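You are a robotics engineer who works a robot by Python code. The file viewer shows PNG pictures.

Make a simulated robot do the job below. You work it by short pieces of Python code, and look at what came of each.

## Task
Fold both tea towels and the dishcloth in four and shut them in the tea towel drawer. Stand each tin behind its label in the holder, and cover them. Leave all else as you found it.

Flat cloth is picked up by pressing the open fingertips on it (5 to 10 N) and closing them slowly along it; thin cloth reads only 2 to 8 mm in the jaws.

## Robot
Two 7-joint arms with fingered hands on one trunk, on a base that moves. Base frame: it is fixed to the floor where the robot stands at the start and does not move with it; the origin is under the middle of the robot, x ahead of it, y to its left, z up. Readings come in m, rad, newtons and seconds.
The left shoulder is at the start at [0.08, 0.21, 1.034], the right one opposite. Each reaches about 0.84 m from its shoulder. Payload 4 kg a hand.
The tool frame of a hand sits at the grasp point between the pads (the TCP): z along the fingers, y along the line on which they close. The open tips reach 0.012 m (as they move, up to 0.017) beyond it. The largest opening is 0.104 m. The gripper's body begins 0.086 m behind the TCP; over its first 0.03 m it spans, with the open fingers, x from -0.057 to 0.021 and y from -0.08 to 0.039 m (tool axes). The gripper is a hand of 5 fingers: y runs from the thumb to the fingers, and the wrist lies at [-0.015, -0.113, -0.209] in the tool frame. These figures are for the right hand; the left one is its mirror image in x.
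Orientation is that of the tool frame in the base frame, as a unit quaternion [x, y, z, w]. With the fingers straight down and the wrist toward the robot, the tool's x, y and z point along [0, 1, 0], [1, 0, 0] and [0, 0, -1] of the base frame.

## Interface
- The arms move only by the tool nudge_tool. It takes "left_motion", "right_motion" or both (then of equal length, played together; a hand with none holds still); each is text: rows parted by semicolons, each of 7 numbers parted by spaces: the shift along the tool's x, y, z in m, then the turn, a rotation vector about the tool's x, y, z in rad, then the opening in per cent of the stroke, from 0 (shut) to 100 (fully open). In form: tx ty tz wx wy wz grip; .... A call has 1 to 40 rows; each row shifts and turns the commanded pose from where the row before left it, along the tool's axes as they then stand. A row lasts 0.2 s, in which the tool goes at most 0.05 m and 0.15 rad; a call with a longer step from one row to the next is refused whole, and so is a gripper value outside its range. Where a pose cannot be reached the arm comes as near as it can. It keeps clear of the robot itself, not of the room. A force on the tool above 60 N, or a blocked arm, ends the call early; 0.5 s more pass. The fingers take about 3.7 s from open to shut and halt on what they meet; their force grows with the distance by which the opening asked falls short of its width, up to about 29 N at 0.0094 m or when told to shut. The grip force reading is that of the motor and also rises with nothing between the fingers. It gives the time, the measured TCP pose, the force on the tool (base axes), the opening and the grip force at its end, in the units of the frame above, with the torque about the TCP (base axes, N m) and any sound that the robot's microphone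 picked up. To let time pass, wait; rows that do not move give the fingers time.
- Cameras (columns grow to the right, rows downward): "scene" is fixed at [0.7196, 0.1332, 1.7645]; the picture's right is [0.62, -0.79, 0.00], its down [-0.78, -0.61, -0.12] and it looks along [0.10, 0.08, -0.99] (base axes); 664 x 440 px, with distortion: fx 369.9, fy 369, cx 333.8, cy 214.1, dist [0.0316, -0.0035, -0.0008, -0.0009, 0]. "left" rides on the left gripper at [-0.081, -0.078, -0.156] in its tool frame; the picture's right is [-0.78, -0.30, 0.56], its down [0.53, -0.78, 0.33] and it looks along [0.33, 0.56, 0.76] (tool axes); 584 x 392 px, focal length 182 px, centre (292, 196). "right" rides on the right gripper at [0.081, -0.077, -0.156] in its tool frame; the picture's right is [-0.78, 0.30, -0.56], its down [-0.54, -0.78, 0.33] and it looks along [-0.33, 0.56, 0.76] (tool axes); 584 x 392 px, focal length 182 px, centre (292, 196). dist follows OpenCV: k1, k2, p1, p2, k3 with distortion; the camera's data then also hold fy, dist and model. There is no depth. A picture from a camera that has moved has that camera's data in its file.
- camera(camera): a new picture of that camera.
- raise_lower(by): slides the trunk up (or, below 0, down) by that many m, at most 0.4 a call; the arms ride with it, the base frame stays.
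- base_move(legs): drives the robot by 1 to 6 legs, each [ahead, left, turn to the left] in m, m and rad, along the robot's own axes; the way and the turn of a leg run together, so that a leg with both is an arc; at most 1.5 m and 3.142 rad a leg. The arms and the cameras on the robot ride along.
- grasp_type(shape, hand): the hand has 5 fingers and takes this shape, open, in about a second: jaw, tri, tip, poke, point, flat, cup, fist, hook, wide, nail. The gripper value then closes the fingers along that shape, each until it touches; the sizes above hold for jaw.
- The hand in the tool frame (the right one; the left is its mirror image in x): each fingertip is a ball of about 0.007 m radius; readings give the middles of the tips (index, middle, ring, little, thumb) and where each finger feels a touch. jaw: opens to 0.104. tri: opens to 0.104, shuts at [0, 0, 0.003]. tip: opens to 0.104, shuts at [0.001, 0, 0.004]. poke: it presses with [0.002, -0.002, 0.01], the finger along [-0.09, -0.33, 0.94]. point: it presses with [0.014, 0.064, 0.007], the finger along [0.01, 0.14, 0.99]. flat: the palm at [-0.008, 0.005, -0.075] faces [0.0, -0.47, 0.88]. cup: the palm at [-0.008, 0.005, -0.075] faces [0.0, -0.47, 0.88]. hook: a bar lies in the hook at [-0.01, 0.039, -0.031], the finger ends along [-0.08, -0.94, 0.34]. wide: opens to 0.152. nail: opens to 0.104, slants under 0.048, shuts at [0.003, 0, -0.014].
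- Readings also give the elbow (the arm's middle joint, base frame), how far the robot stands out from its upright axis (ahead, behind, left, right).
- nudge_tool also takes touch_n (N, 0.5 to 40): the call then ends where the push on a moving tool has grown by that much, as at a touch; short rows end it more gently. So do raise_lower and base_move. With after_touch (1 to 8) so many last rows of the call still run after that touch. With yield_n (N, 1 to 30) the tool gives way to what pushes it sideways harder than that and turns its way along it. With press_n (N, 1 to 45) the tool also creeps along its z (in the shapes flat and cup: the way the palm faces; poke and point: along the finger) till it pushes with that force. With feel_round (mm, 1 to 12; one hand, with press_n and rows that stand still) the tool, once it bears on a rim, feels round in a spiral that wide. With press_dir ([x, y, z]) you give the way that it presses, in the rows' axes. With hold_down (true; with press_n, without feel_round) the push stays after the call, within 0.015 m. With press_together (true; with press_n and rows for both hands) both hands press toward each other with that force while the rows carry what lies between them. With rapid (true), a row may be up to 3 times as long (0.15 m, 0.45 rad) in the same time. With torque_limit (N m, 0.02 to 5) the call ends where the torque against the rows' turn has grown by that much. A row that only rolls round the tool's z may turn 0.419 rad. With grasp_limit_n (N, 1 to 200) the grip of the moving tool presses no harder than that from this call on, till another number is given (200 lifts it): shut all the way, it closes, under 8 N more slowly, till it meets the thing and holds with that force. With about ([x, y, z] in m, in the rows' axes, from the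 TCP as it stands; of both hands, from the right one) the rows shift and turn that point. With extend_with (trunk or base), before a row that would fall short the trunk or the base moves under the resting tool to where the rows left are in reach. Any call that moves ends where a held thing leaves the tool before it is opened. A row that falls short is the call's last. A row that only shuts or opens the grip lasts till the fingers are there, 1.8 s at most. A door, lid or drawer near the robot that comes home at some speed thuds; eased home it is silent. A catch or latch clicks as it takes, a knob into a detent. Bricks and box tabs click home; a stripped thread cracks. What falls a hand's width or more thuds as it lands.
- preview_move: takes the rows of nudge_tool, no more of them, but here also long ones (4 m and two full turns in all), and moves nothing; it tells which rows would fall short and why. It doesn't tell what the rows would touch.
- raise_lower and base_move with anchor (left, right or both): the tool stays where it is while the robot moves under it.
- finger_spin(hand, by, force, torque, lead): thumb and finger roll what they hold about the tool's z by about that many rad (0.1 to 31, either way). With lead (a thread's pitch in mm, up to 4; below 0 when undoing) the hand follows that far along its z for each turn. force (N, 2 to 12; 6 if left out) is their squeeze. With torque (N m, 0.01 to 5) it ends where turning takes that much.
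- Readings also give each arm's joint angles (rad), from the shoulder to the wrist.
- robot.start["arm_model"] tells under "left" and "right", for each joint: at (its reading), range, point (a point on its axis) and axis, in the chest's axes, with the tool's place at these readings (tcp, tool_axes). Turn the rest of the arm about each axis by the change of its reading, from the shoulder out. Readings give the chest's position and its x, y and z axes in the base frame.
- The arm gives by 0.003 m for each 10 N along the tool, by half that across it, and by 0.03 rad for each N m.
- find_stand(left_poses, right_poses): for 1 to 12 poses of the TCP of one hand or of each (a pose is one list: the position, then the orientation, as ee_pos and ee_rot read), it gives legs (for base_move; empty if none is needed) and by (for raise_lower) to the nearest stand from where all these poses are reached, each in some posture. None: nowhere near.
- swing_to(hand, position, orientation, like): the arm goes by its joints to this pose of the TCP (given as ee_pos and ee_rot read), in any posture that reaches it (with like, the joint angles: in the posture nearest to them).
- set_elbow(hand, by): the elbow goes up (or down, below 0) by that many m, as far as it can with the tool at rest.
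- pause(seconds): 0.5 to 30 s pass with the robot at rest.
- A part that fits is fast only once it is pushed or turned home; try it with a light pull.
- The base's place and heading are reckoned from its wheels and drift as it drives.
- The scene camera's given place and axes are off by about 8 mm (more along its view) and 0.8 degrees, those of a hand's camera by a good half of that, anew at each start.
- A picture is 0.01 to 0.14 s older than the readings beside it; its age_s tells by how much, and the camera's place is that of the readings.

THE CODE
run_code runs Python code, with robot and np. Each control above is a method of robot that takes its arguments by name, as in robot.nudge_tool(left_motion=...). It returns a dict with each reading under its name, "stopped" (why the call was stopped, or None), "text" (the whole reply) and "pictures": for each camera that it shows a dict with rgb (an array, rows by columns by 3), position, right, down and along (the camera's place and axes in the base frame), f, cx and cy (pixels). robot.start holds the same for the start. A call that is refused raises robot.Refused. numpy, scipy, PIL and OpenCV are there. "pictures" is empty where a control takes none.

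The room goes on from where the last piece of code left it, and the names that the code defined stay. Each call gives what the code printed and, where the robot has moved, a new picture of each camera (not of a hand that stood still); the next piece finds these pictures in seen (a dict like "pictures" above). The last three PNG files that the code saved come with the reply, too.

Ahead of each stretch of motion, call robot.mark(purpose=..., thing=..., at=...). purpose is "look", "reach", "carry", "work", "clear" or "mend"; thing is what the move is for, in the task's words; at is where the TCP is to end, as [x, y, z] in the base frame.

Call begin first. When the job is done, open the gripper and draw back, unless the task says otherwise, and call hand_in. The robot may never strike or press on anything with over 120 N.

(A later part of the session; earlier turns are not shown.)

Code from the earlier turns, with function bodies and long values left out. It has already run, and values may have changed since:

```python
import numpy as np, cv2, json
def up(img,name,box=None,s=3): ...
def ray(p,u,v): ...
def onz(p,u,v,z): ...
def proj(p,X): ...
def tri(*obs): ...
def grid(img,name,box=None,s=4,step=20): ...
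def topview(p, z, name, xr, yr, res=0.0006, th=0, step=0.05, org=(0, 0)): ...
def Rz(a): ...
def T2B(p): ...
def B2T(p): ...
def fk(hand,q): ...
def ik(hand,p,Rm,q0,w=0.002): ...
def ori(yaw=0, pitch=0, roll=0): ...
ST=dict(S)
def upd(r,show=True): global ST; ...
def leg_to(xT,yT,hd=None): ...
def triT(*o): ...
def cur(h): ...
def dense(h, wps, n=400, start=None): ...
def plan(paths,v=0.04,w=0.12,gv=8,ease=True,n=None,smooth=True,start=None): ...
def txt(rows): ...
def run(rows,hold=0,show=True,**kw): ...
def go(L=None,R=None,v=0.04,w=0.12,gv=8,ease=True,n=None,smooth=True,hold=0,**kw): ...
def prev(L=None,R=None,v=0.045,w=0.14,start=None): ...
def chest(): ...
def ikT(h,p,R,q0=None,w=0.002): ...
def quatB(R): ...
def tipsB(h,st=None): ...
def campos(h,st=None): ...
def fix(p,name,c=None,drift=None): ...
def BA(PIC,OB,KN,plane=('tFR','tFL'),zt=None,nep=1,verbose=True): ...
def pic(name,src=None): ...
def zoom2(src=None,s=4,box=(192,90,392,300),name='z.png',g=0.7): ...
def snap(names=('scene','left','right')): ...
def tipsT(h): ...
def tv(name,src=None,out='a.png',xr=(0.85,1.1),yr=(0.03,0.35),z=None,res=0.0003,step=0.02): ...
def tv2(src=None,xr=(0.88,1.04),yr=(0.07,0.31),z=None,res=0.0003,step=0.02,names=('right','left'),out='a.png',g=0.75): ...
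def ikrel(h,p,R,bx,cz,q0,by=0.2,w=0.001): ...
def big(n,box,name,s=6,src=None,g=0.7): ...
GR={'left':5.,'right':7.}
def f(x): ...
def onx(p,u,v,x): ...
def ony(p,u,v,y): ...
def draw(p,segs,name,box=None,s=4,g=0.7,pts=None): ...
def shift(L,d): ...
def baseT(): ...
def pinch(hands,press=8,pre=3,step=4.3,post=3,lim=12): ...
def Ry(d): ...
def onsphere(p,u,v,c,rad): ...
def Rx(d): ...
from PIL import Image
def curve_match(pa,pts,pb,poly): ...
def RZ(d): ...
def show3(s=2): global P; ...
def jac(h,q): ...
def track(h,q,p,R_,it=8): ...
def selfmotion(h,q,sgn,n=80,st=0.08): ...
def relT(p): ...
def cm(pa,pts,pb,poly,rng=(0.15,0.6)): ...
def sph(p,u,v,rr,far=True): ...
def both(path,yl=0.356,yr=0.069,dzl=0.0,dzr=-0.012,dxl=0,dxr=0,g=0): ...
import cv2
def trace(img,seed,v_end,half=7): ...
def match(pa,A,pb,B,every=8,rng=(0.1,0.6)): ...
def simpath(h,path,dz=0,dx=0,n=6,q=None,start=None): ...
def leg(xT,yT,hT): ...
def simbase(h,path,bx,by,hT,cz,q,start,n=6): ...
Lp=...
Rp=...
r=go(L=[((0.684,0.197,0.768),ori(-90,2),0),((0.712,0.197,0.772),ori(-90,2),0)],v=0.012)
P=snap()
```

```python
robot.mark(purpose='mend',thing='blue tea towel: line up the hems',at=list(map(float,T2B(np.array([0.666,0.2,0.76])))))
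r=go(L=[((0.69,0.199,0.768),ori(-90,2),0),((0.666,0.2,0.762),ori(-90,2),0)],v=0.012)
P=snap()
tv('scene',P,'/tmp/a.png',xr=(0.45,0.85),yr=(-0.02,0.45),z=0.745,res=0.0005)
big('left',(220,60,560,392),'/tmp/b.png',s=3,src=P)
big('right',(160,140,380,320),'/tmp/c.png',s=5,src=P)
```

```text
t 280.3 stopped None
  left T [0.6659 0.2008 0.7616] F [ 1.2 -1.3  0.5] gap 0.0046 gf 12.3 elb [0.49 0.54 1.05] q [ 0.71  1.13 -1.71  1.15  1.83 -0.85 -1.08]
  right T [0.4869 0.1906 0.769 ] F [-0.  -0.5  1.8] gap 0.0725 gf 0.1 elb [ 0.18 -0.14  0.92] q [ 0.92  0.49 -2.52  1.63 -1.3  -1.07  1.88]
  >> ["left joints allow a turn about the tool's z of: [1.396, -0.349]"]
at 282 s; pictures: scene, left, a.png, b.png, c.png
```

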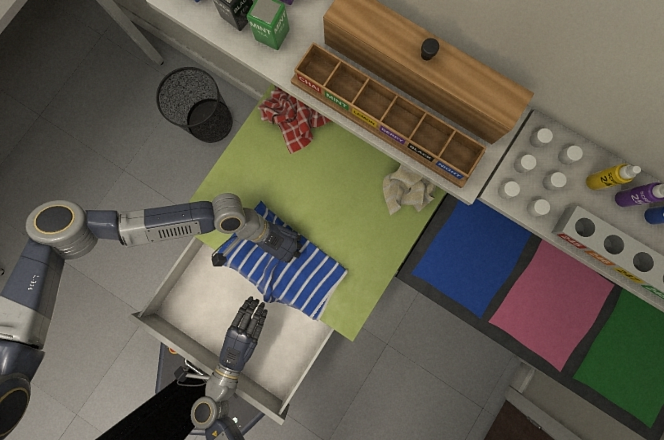

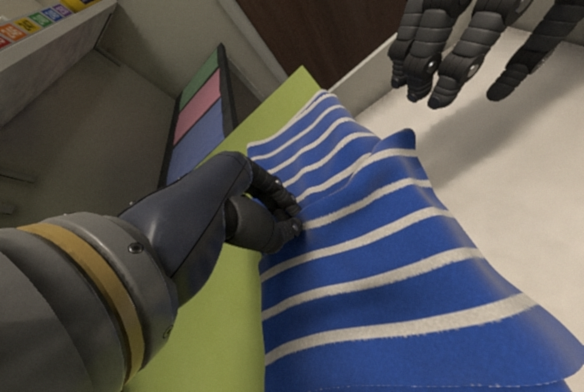

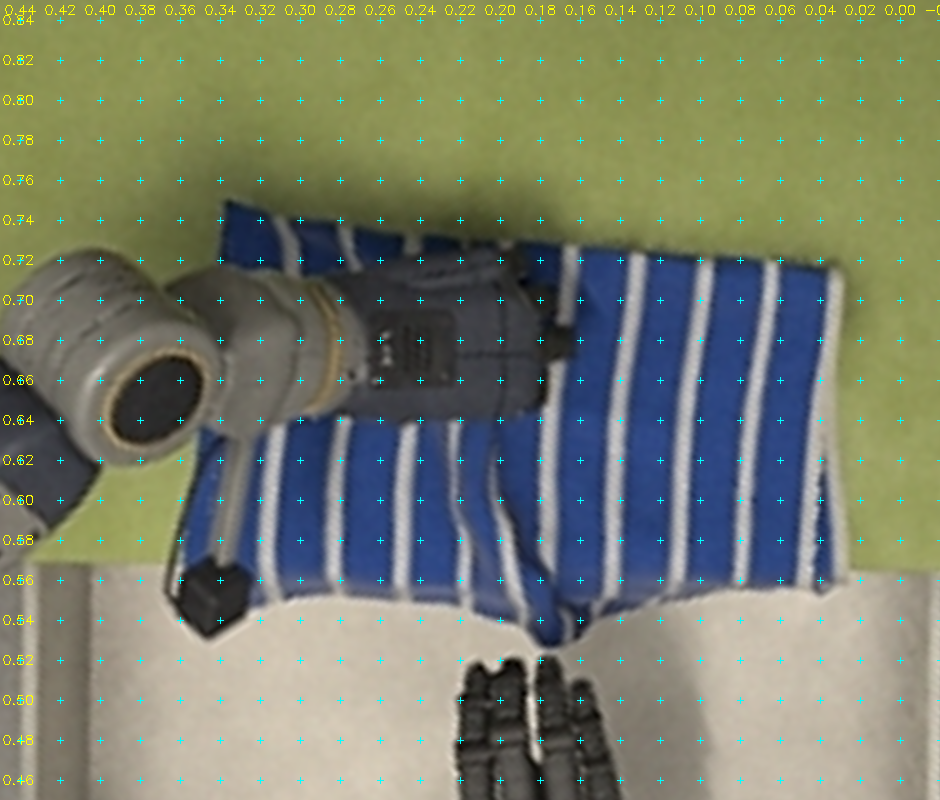

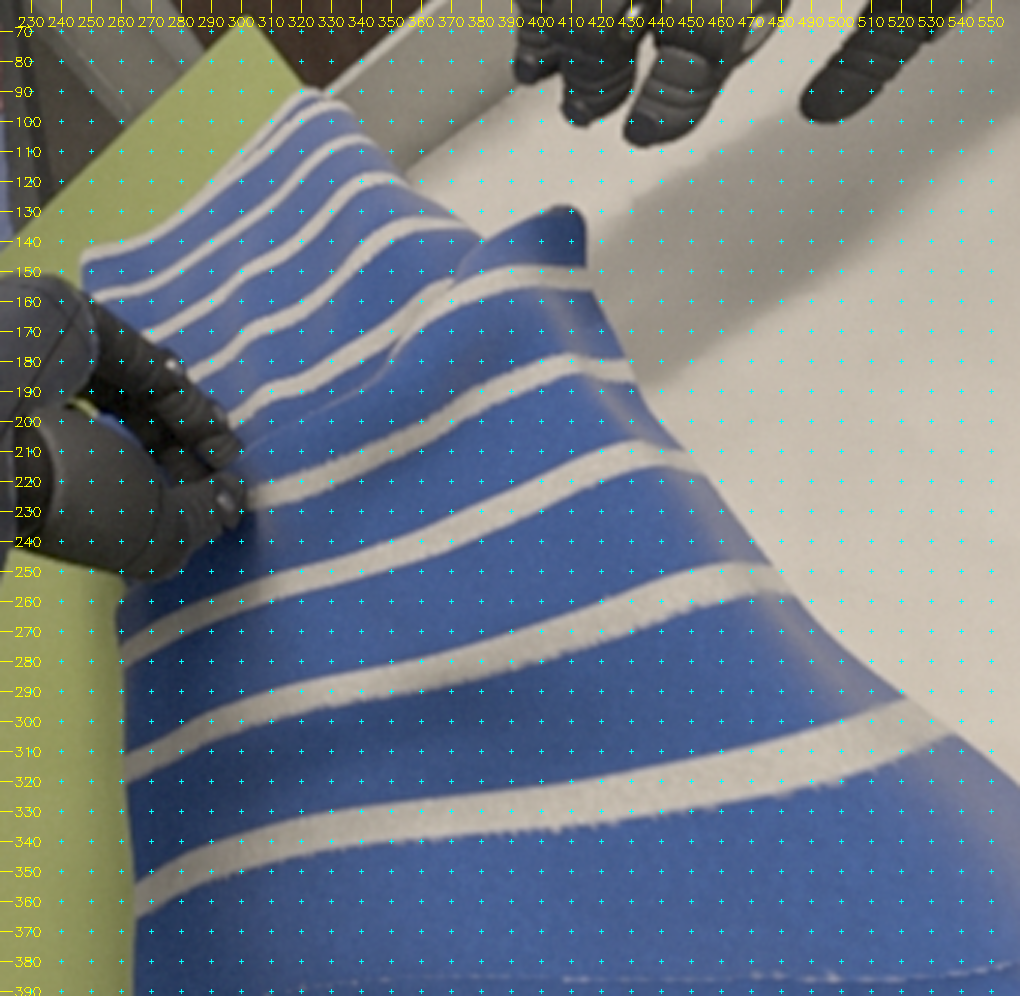

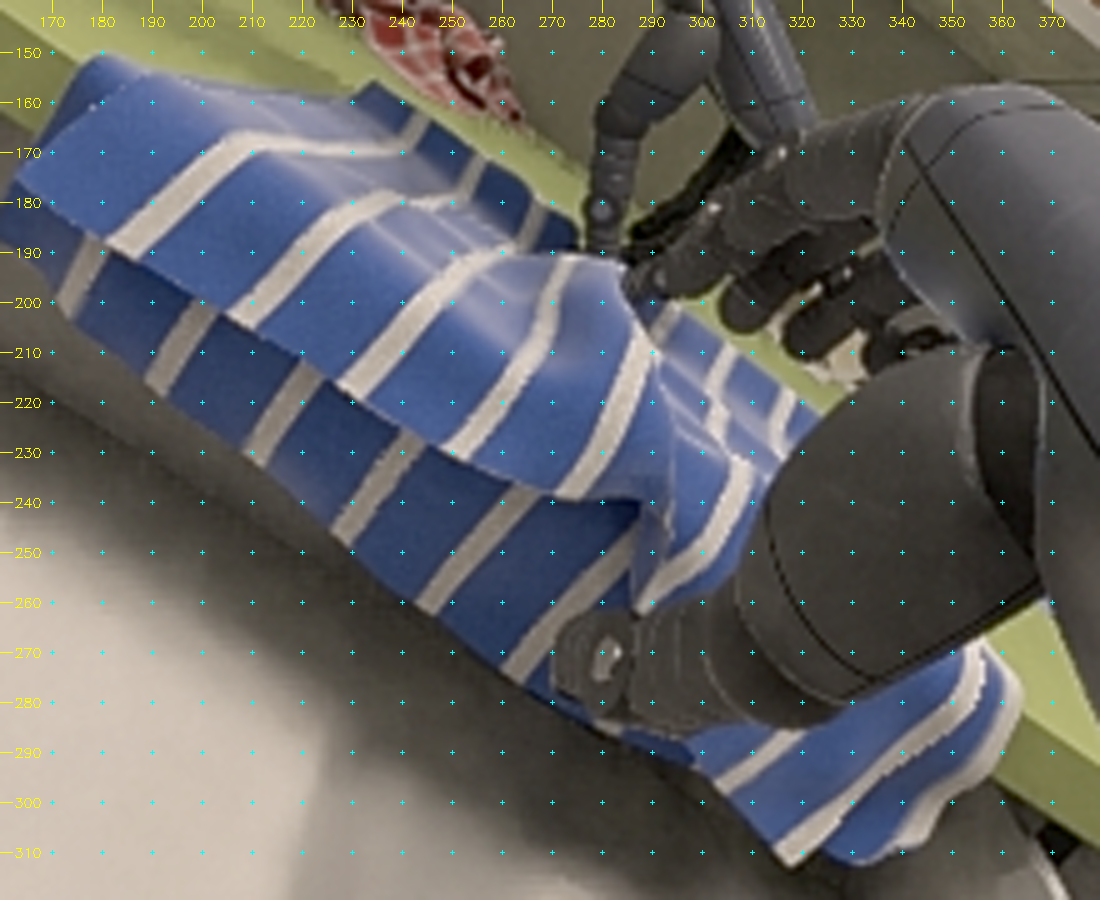

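```python
Rp=[((0.51,0.12,0.81),ori(5,25),45),((0.575,0.08,0.80),ori(0,5),25),((0.615,0.075,0.762),ori(0,0),15)]
Lp=[((0.666,0.2,0.7615),ori(-90,1.5),0),((0.666,0.2,0.760),ori(-90,1),0),((0.666,0.2,0.758),ori(-90,0.5),0)]
r=prev(L=Lp+[((0.736,0.2,0.755),ori(-90,0.5),0)],R=Rp+[((0.685,0.075,0.755),ori(0,0),15)])
if 'fall short' not in r['text']:
    robot.mark(purpose='mend',thing='blue tea towel: draw it back onto the table',at=list(map(float,T2B(np.array([0.736,0.2,0.755])))))
    r=go(L=Lp,R=Rp,v=0.03)
    z3="; ".join(["0 0 0 0 0 0 0"]*4)
    rowsL="; ".join(["0 0 0 0 0 0 0"]*4+["0.01 0 0 0 0 0 0"]*7)
    rowsR="; ".join(["0 0 0 0 0 0 15"]*4+["0 0.01 0 0 0 0 15"]*7)
    print(np.round(cur('left')[1],2),np.round(cur('right')[1],2))
    r=upd(robot.nudge_tool(left_motion=rowsL,right_motion=rowsR,press_n=5))
    P=snap()
    tv('scene',P,'/tmp/a.png',xr=(0.45,0.85),yr=(-0.02,0.45),z=0.745,res=0.0005)
    for k in ['left','right']:
        im=Image.fromarray(P[k]['rgb']); im=im.resize((im.width*2,im.height*2),Image.BICUBIC); im.save(f'/tmp/{k}.png')
```

```text
every row is in reach
left fingertips at the last pose, as now bent (base frame): [[0.711, 0.254, 0.751], [0.728, 0.255, 0.752], [0.744, 0.262, 0.755], [0.759, 0.261, 0.767], [0.715, 0.269, 0.754]]
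right fingertips at the last pose, as now bent (base frame): [[0.718, 0.145, 0.751], [0.72, 0.128, 0.751], [0.722, 0.111, 0.755], [0.721, 0.097, 0.767], [0.632, 0.131, 0.752]]
t 284.0 stopped None
  left T [0.6666 0.1999 0.7587] F [-1.8 -0.2  0.4] gap 0.0046 gf 12.1 elb [0.5  0.54 1.05] q [ 0.7   1.14 -1.72  1.15  1.8  -0.84 -1.04]
  right T [0.6149 0.0756 0.7621] F [-0.6  0.5  1.4] gap 0.0171 gf 0.0 elb [ 0.29 -0.15  0.97] q [ 0.45  0.83 -1.54  1.48  0.34 -1.08  0.88]
  >> ["left joints allow a turn about the tool's z of: [1.396, -0.349]", "right joints allow a turn about the tool's z of: [2.269, -2.269]"]
[[ 1.    0.01 -0.  ]
 [ 0.01 -1.   -0.01]
 [-0.    0.01 -1.  ]] [[ 0.  1.  0.]
 [ 1. -0. -0.]
 [-0.  0. -1.]]
t 286.7 stopped None
  left T [0.7365 0.1996 0.7532] F [-1.7 -0.6  5.4] gap 0.0048 gf 12.3 elb [0.51 0.49 1.05] q [ 0.48  1.13 -1.54  0.72  1.91 -0.99 -1.3 ]
  right T [0.6853 0.0756 0.7534] F [-1.4  2.5  5.7] gap 0.0151 gf 0.2 elb [ 0.33 -0.13  0.99] q [ 0.23  0.92 -1.4   1.14  0.46 -0.94  0.8 ]
at 287 s; pictures: scene, right, left, a.png, left.png, right.png
```

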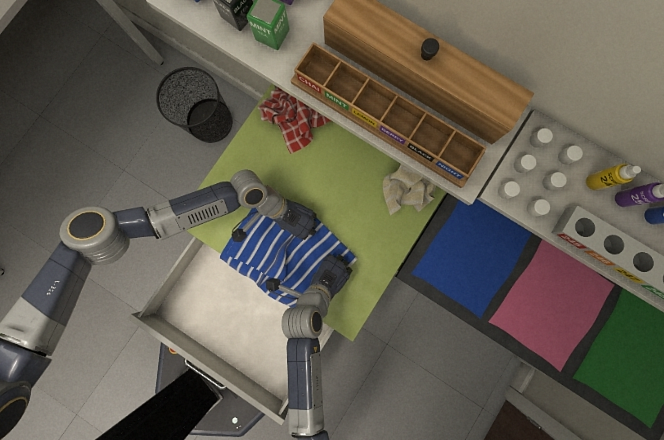

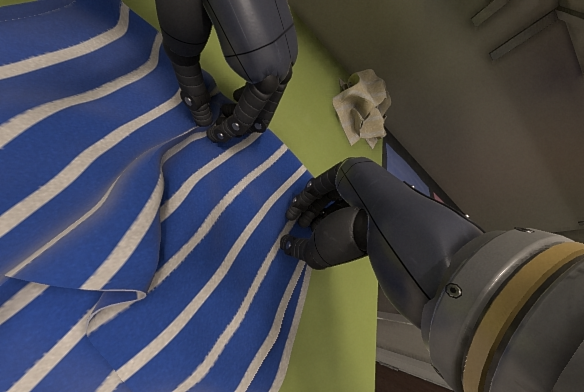

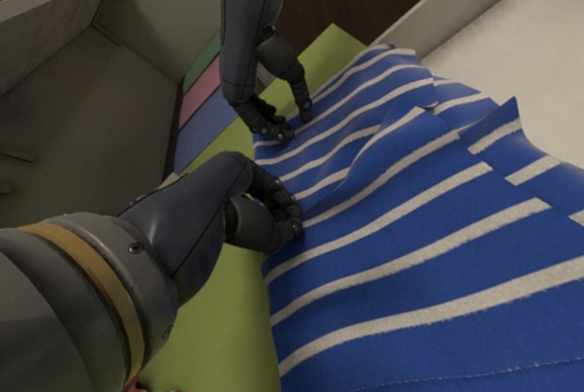

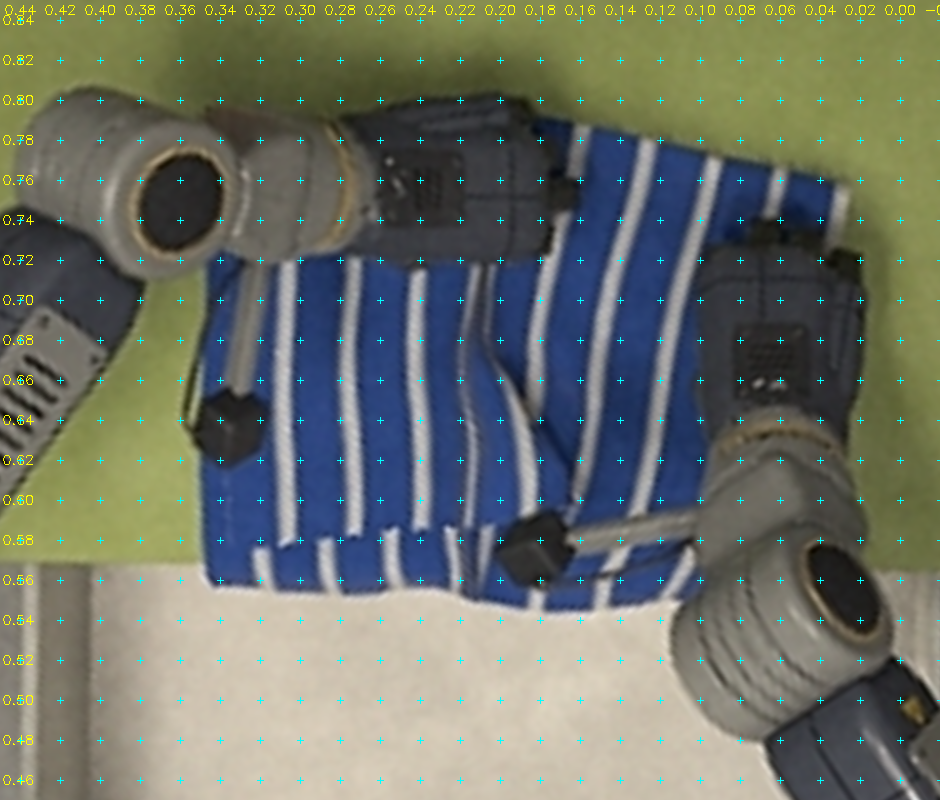

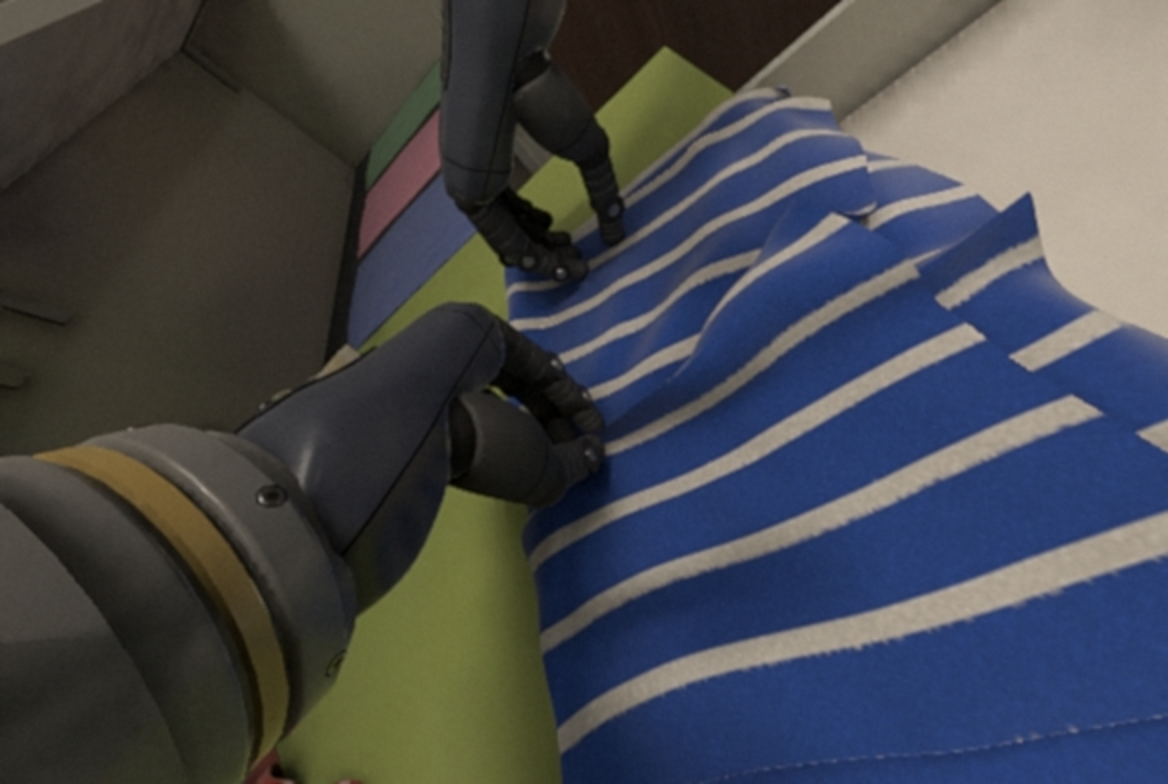

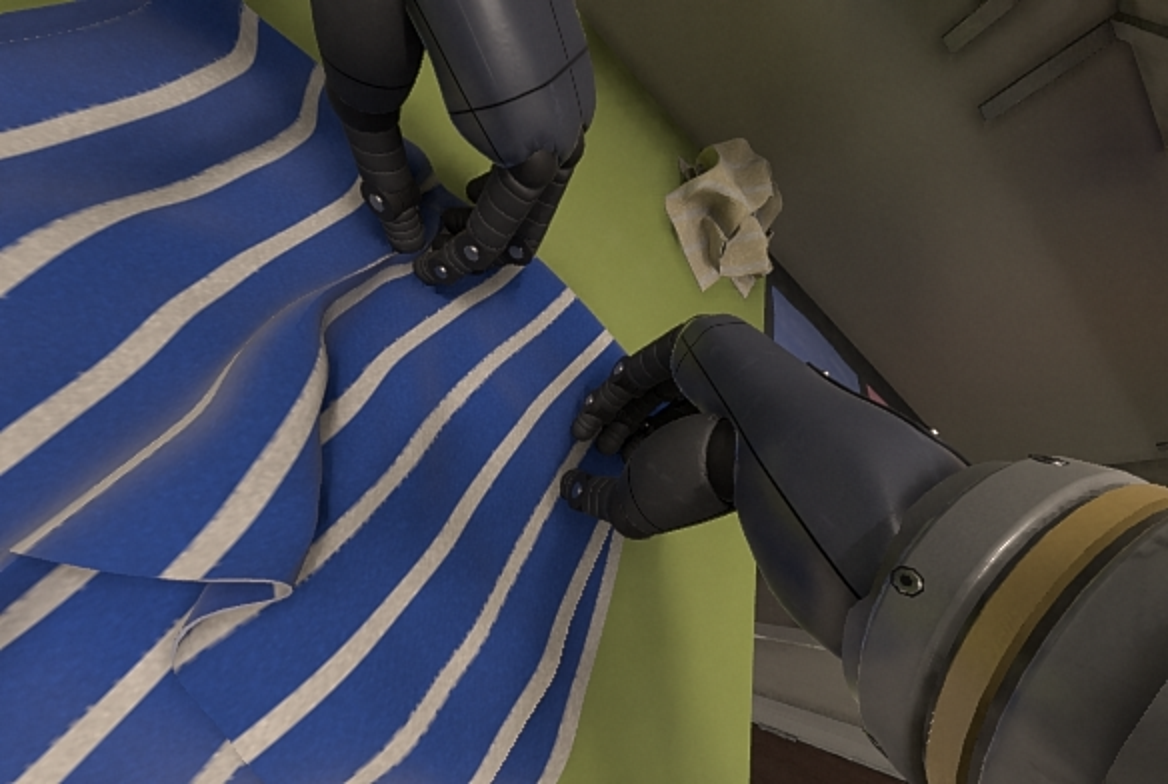

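```python
rowsL="; ".join(["0 0 0 0 0 0 0"]*1+["0.003 0 0 0 0 0 0"]*4)
rowsR="; ".join(["0 0 0 0 0 0 15"]*1+["-0.002 0.009 0 0 0 0 15"]*4)
r=upd(robot.nudge_tool(left_motion=rowsL,right_motion=rowsR,press_n=5))
Lp=[((0.752,0.2,0.77),ori(-90,1),0),((0.765,0.2,0.79),ori(-90,1),0),((0.765,0.2,0.79),ori(-90,1),22)]
Rp=[((0.715,0.066,0.775),ori(0,2),15),((0.66,0.06,0.81),ori(0,10),25),((0.56,0.06,0.81),ori(5,25),40)]
Lp2=[((0.72,0.24,0.85),ori(-65,-6),30),((0.62,0.31,0.86),ori(-25,0),40),((0.51,0.33,0.80),ori(-10,28),50)]
Rp2=[((0.52,0.06,0.80),ori(5,35),45),((0.50,0.06,0.795),ori(5,38),50),((0.495,0.06,0.79),ori(5,40),50)]
r=prev(L=Lp+Lp2,R=Rp+Rp2)
print(np.round(simpath('left',Lp+Lp2),2))
if 'fall short' not in r['text']:
    robot.mark(purpose='mend',thing='blue tea towel: take the lower hem corners',at=list(map(float,T2B(np.array([0.51,0.33,0.80])))))
    r=go(L=Lp,R=Rp,v=0.03,gv=8)
    r=go(L=Lp2,R=Rp2,v=0.035)
    P=snap()
    tv('scene',P,'/tmp/a.png',xr=(0.45,0.85),yr=(-0.02,0.45),z=0.745,res=0.0005)
    for k in ['left','right']:
        im=Image.fromarray(P[k]['rgb']); im=im.resize((im.width*2,im.height*2),Image.BICUBIC); im.save(f'/tmp/{k}.png')
```

```text
t 288.4 stopped None
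  left T [0.7487 0.1993 0.7531] F [-3.  -0.3  5.7] gap 0.0048 gf 12.2 elb [0.52 0.47 1.05] q [ 0.43  1.14 -1.5   0.63  1.93 -1.01 -1.35]
  right T [0.7207 0.068  0.7531] F [-1.9  3.5  4. ] gap 0.0166 gf 6.3 elb [ 0.35 -0.11  1.  ] q [ 0.14  0.98 -1.34  0.96  0.55 -0.86  0.71]
left hand would fall short: row 17 (row 17: joint 3 at its end (1 is at the shoulder); short by 0.037 m and 0.14 rad; another posture of the arm reaches the last pose; with extend_with the robot looks for a place from which the rows are in reach)
left fingertips at the last pose, as now bent (base frame): [[0.489, 0.367, 0.799], [0.49, 0.384, 0.8], [0.485, 0.402, 0.8], [0.483, 0.417, 0.812], [0.474, 0.373, 0.795]]
right fingertips at the last pose, as now bent (base frame): [[0.497, 0.11, 0.793], [0.503, 0.094, 0.795], [0.501, 0.076, 0.795], [0.497, 0.061, 0.806], [0.482, 0.102, 0.782]]
[[ 0.43  1.14 -1.5   0.61  1.93 -1.02 -1.36]
 [ 0.44  1.16 -1.49  0.64  1.94 -1.04 -1.34]
 [ 0.41  1.21 -1.47  0.59  1.95 -1.09 -1.35]
 [ 0.41  1.21 -1.47  0.59  1.95 -1.09 -1.35]
 [ 0.74  1.4  -1.73  1.27  1.66 -0.86 -0.4 ]
 [ 1.16  1.4  -1.9   2.    0.73 -0.91  0.99]
 [ 1.89  0.92 -2.86  2.14 -1.01 -1.03  1.7 ]]
at 289 s; pictures: scene, right, left
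```

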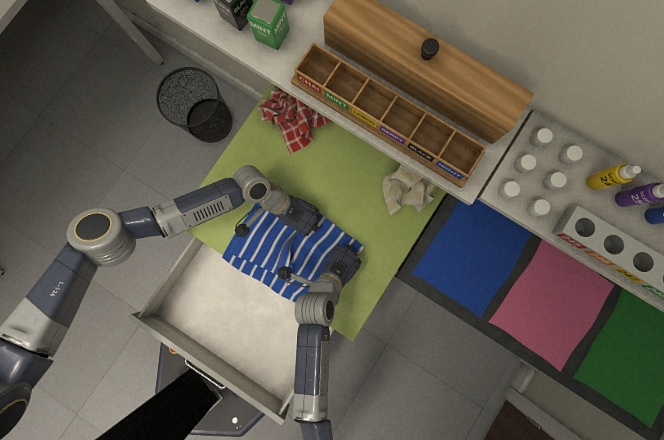

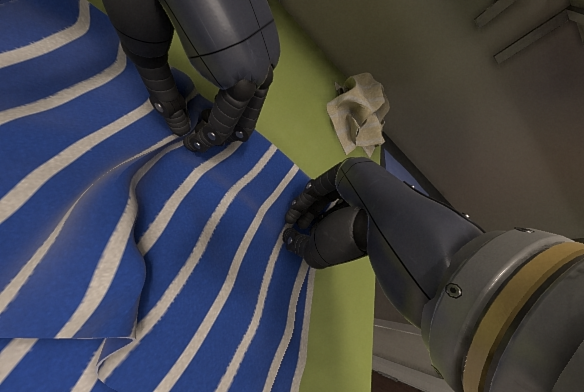

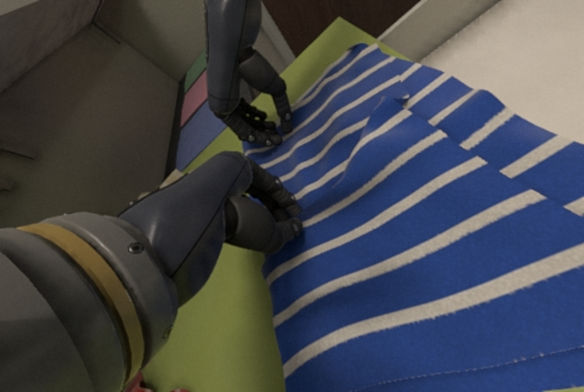

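```python
Lp2=[((0.73,0.21,0.84),ori(-70,-6),30),((0.66,0.225,0.85),ori(-30,2),42)]
Rp=[((0.715,0.066,0.775),ori(0,2),20),((0.68,0.04,0.81),ori(-3,8),28),((0.63,0.01,0.82),ori(-6,16),36)]
Rp2=[((0.585,-0.02,0.82),ori(-8,24),42),((0.555,-0.04,0.815),ori(-10,30),48)]
r=prev(L=Lp+Lp2,R=Rp+Rp2)
if 'fall short' not in r['text']:
    robot.mark(purpose='mend',thing='blue tea towel: take the lower hem corners',at=list(map(float,T2B(np.array([0.51,0.33,0.80])))))
    r=go(L=Lp,R=Rp,v=0.03,gv=8)
    r=go(L=Lp2,R=Rp2,v=0.035)
    r=upd(robot.base_move(legs=[leg(0.035,0.2,0)])); print(baseT())
    P=snap()
    tv('scene',P,'/tmp/a.png',xr=(0.45,0.85),yr=(-0.02,0.45),z=0.745,res=0.0005)
    for k in ['left','right']:
        im=Image.fromarray(P[k]['rgb']); im=im.resize((im.width*2,im.height*2),Image.BICUBIC); im.save(f'/tmp/{k}.png')
```

```text
every row is in reach
left fingertips at the last pose, as now bent (base frame): [[0.644, 0.273, 0.844], [0.651, 0.288, 0.845], [0.653, 0.306, 0.848], [0.661, 0.319, 0.86], [0.632, 0.284, 0.847]]
right fingertips at the last pose, as now bent (base frame): [[0.568, 0.013, 0.816], [0.569, -0.004, 0.817], [0.562, -0.02, 0.818], [0.557, -0.034, 0.829], [0.55, 0.01, 0.808]]
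t 290.7 stopped None
  left T [0.7646 0.2004 0.7879] F [-1.3  0.   0.8] gap 0.0222 gf 0.0 elb [0.53 0.47 1.06] q [ 0.43  1.2  -1.47  0.62  1.93 -1.08 -1.34]
  right T [0.6299 0.0089 0.8185] F [2.1 2.3 0.5] gap 0.0363 gf 0.1 elb [ 0.22 -0.17  0.95] q [ 0.74  0.73 -1.57  1.68  0.04 -0.99  0.92]
  >> ["left joints allow a turn about the tool's z of: [0.349, -0.524]", "right joints allow a turn about the tool's z of: [2.967, -0.698]"]
t 293.4 stopped None
  left T [0.6602 0.2245 0.8505] F [0.8 0.3 1. ] gap 0.043 gf 0.1 elb [0.49 0.58 1.12] q [ 0.84  1.38 -1.86  1.77  0.74 -0.89  1.03]
  right T [ 0.555  -0.04    0.8155] F [1.8 1.7 1.9] gap 0.0481 gf 0.0 elb [ 0.09 -0.16  0.93] q [ 1.49  0.59 -2.15  1.9  -0.49 -0.73  1.11]
  >> ["left joints allow a turn about the tool's z of: [0.349, -2.443]", "right joints allow a turn about the tool's z of: [2.094, -5.585]"]
t 295.3 stopped None
  left T [0.5574 0.3436 0.8505] F [-0.1  0.4  0.7] gap 0.043 gf 0.0 elb [0.3  0.64 1.12] q [ 0.84  1.38 -1.86  1.78  0.74 -0.89  1.03]
  right T [0.5307 0.0599 0.8154] F [0.7 1.3 0.4] gap 0.0481 gf 0.1 elb [ 0.11 -0.19  0.93] q [ 1.48  0.59 -2.15  1.9  -0.49 -0.73  1.11]
(array([0.0354, 0.198 ]), np.float64(0.3202199352825854))
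at 295 s; pictures: scene, right, left, a.png, left.png, right.png
```

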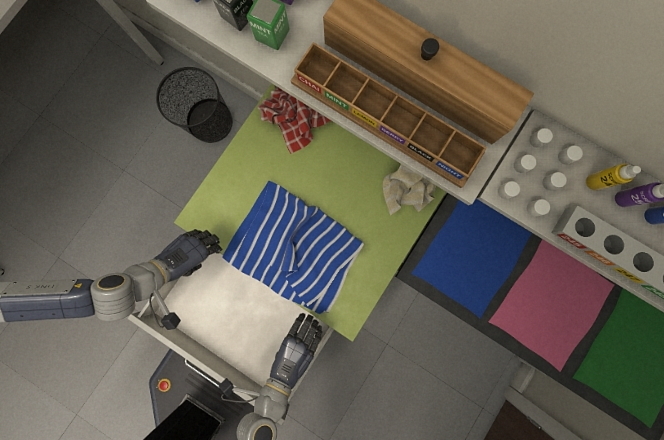

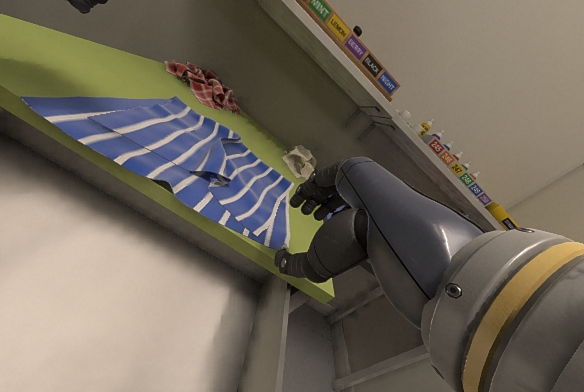

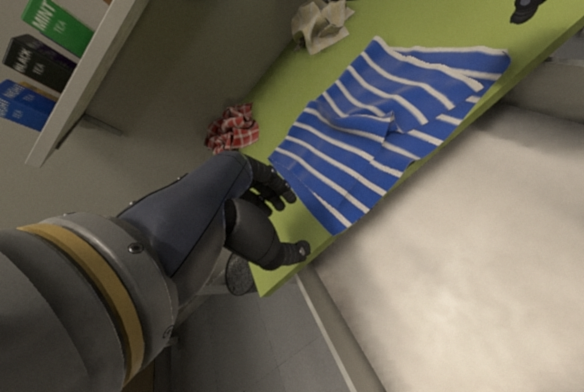

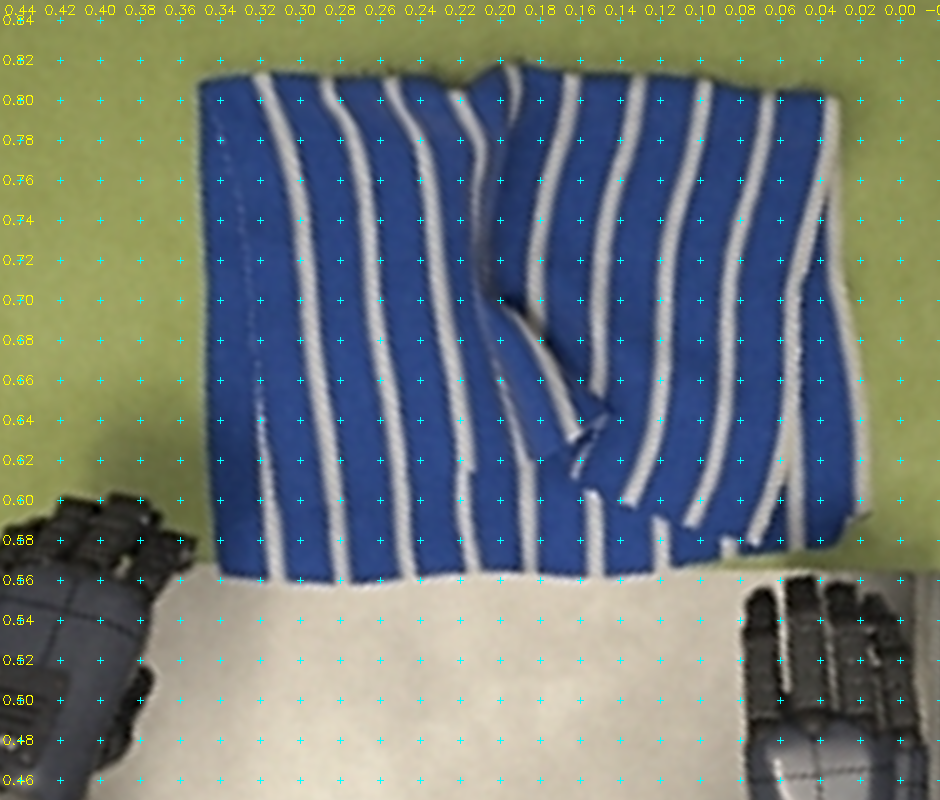

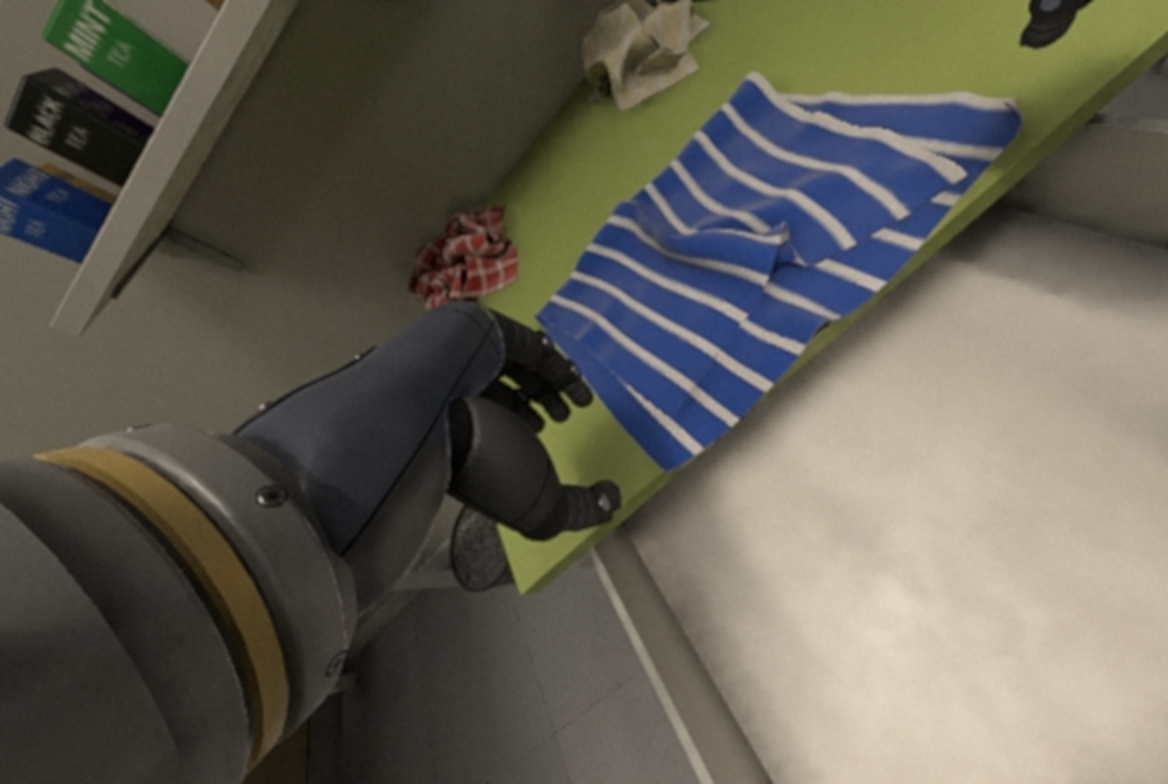

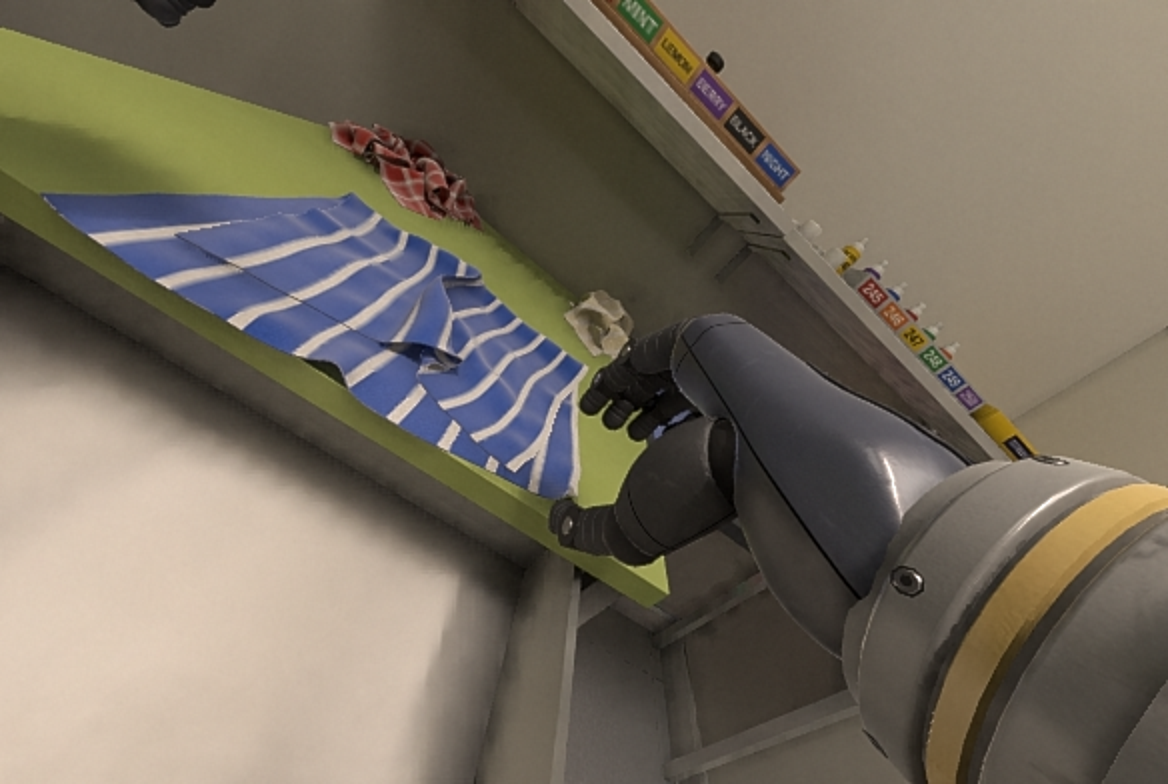

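```python
ps,pl,pr=pic('scene',P),pic('left',P),pic('right',P)
big('right',(230,215,350,315),'/tmp/a.png',s=8,src=P)
big('left',(240,200,360,305),'/tmp/b.png',s=8,src=P)
def drawT(name,src,segs,box,out,s=8):
    p=pic(name,src); im=Image.fromarray(src[name]['rgb']).crop(box).resize(((box[2]-box[0])*s,(box[3]-box[1])*s),Image.BICUBIC)
    im=np.array(im); im=(255*(im/255.)**0.7).astype(np.uint8)
    for a,b in segs:
        pts=np.array([np.array(proj(p,T2B(np.array(a)*(1-t)+np.array(b)*t))).ravel() for t in np.linspace(0,1,40)])
        pts=((pts+0.5-np.array(box[:2]))*s).astype(np.int32)
        cv2.polylines(im,[pts.reshape(-1,1,2)],False,(255,0,0),1,cv2.LINE_AA)
    Image.fromarray(im).save(out)
E=[((0.564,-0.08,0.741),(0.570,0.509,0.741)),((0.564,-0.08,0.741),(0.7,-0.0815,0.741)),((0.570,0.509,0.741),(0.7,0.5075,0.741)),((0.564,-0.08,0.716),(0.570,0.509,0.716))]
drawT('right',P,E,(200,205,350,315),'/tmp/a.png',7)
drawT('left',P,E,(240,170,400,305),'/tmp/b.png',7)
```

```text
at 295 s; pictures: a.png, b.png
```

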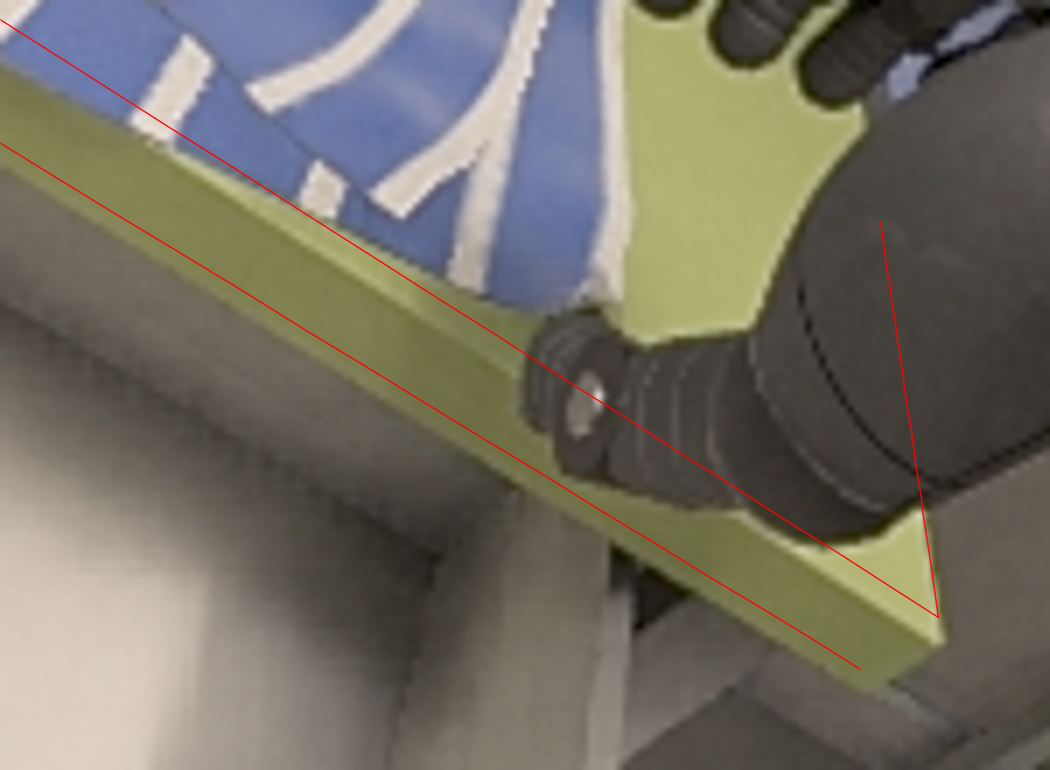

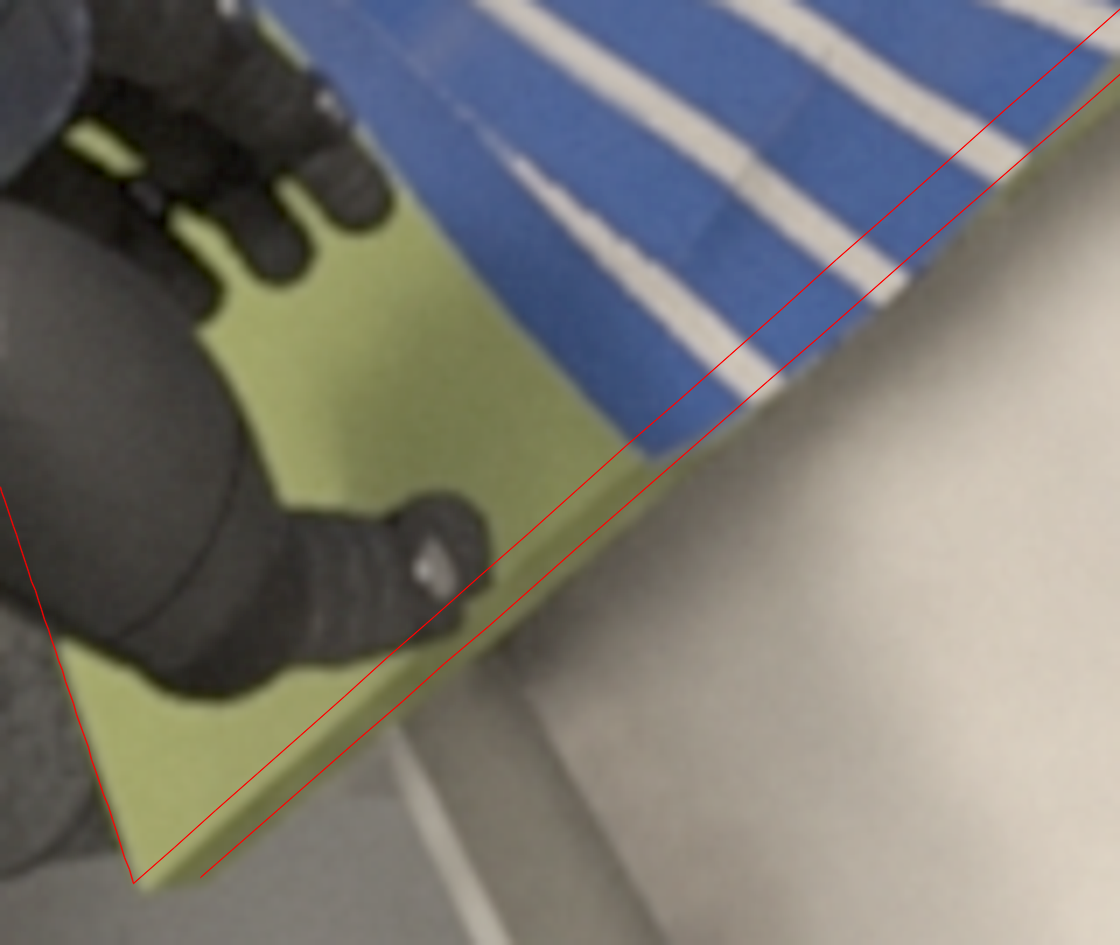

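```python
cR=B2T(onz(pr,334.7,296.3,0.741)); cL=B2T(onz(pl,260.3,297.2,0.741)); print(cR,cL)
print(B2T(onz(pl,333,235.5,0.743)), B2T(onz(pr,267,245.5,0.743)), B2T(onz(pr,288,247.5,0.743)))
def tcp_from_tip(h,tip,R_,g):
    hy=0.007+0.052*g/100
    return np.array(tip)-R_@np.array([0,hy,0.0035])
def pdir(R_): return [float(x) for x in R_.T@np.array([0,0,-1.0])]
R45=ori(0,45)
tl=np.array([0.584,0.319,0.751]); tr=np.array([0.596,0.039,0.751])
Lp=[(tcp_from_tip('left',tl+[-0.01,0,0.045],R45,55),ori(-3,36),55),(tcp_from_tip('left',tl,R45,55),R45,55)]
Rp=[(tcp_from_tip('right',tr+[-0.015,0,0.04],R45,55),ori(2,42),55),(tcp_from_tip('right',tr,R45,55),R45,55)]
r=prev(L=Lp+[(tcp_from_tip('left',tl+[-0.03,0,0],R45,0),R45,0)],R=Rp+[(tcp_from_tip('right',tr+[-0.04,0,0],R45,0),R45,0)])
print(np.round(simpath('left',Lp),2),np.round(simpath('right',Rp),2))
```

```text
[ 0.5587 -0.0813  0.741 ] [0.5659 0.5067 0.741 ]
[0.5605 0.3398 0.743 ] [0.5711 0.0499 0.743 ] [0.5929 0.0145 0.743 ]
every row is in reach
left fingertips at the last pose, as now bent (base frame): [[0.54, 0.362, 0.766], [0.539, 0.379, 0.766], [0.534, 0.396, 0.769], [0.526, 0.41, 0.779], [0.497, 0.364, 0.725]]
right fingertips at the last pose, as now bent (base frame): [[0.567, 0.096, 0.768], [0.569, 0.079, 0.768], [0.569, 0.063, 0.771], [0.562, 0.047, 0.781], [0.523, 0.086, 0.724]]
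[[ 0.84  1.38 -1.86  1.77  0.74 -0.88  1.02]
 [ 1.15  0.68 -2.2   1.67 -0.87 -0.89  1.72]
 [ 1.09  0.54 -2.21  1.37 -1.27 -0.96  2.08]] [[ 1.48  0.58 -2.15  1.89 -0.49 -0.73  1.11]
 [ 1.81  0.39 -2.34  1.6  -1.34 -0.46  1.73]
 [ 1.7   0.3  -2.25  1.37 -1.74 -0.52  2.12]]
at 295 s; pictures: scene
```

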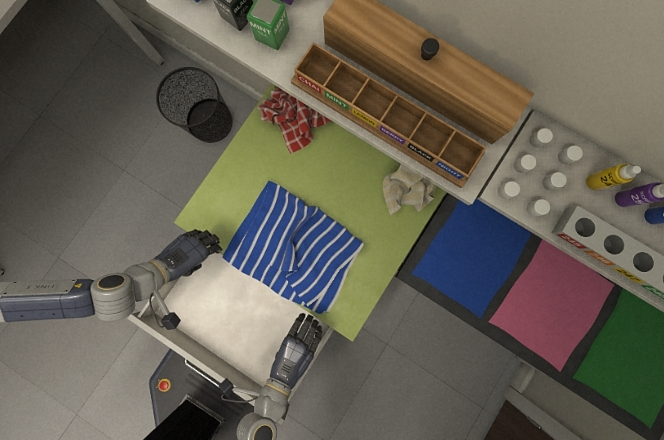

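```python
robot.mark(purpose='reach',thing='blue tea towel, corners at the table edge',at=list(map(float,T2B(Lp[-1][0]))))
r=go(L=Lp,R=Rp,v=0.025)
def rowsT(h,steps,gs):
    R_=cur(h)[1]
    return "; ".join("%.5f %.5f %.5f 0 0 0 %.1f"%(*(R_.T@np.array(d)),g) for d,g in zip(steps,gs))
Z=[0,0,0]
r=upd(robot.nudge_tool(left_motion=rowsT('left',[Z]*4+[[-0.019/5,0,0]]*5,[55]*9),right_motion=rowsT('right',[Z]*4+[[-0.034/5,0,0]]*5,[55]*9),press_n=4,press_dir=pdir(R45)))
print(tipsT('left'),tipsT('right'))
P=snap()
big('left',(220,140,400,320),'/tmp/a.png',s=5,src=P)
big('right',(190,140,370,320),'/tmp/b.png',s=5,src=P)
```

```text
t 297.5 stopped None
  left T [0.5556 0.3188 0.7287] F [-2.4  2.4 -0.4] gap 0.0558 gf 0.1 elb [0.19 0.57 0.93] q [ 1.05  0.57 -2.23  1.38 -1.23 -0.99  2.09]
  right T [0.5677 0.0402 0.7281] F [-0.3  0.4  2.4] gap 0.0565 gf 0.1 elb [ 0.12 -0.15  0.9 ] q [ 1.46  0.42 -2.2   1.37 -1.53 -0.67  2.09]
  >> ["left joints allow a turn about the tool's z of: [5.411, -2.094]", "right joints allow a turn about the tool's z of: [1.92, -1.92]"]
t 299.9 stopped None
  left T [0.5371 0.3192 0.7248] F [1.2 2.4 4.3] gap 0.0571 gf 0.1 elb [0.18 0.57 0.93] q [ 1.09  0.57 -2.31  1.4  -1.25 -1.04  2.11]
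  right T [0.5335 0.0391 0.7242] F [3.2 2.1 3.4] gap 0.0585 gf 0.0 elb [ 0.11 -0.17  0.92] q [ 1.54  0.49 -2.4   1.43 -1.52 -0.78  2.13]
[[0.5655 0.3131 0.7476]
 [0.5664 0.3305 0.7482]
 [0.5627 0.3476 0.7516]
 [0.5557 0.362  0.7598]
 [0.5134 0.3206 0.6977]] [[ 0.5627  0.0462  0.7469]
 [ 0.5627  0.0274  0.7481]
 [ 0.5592  0.012   0.7501]
 [ 0.5515 -0.0031  0.7593]
 [ 0.5098  0.0395  0.6954]]
at 300 s; pictures: scene, right, left, a.png, b.png
```

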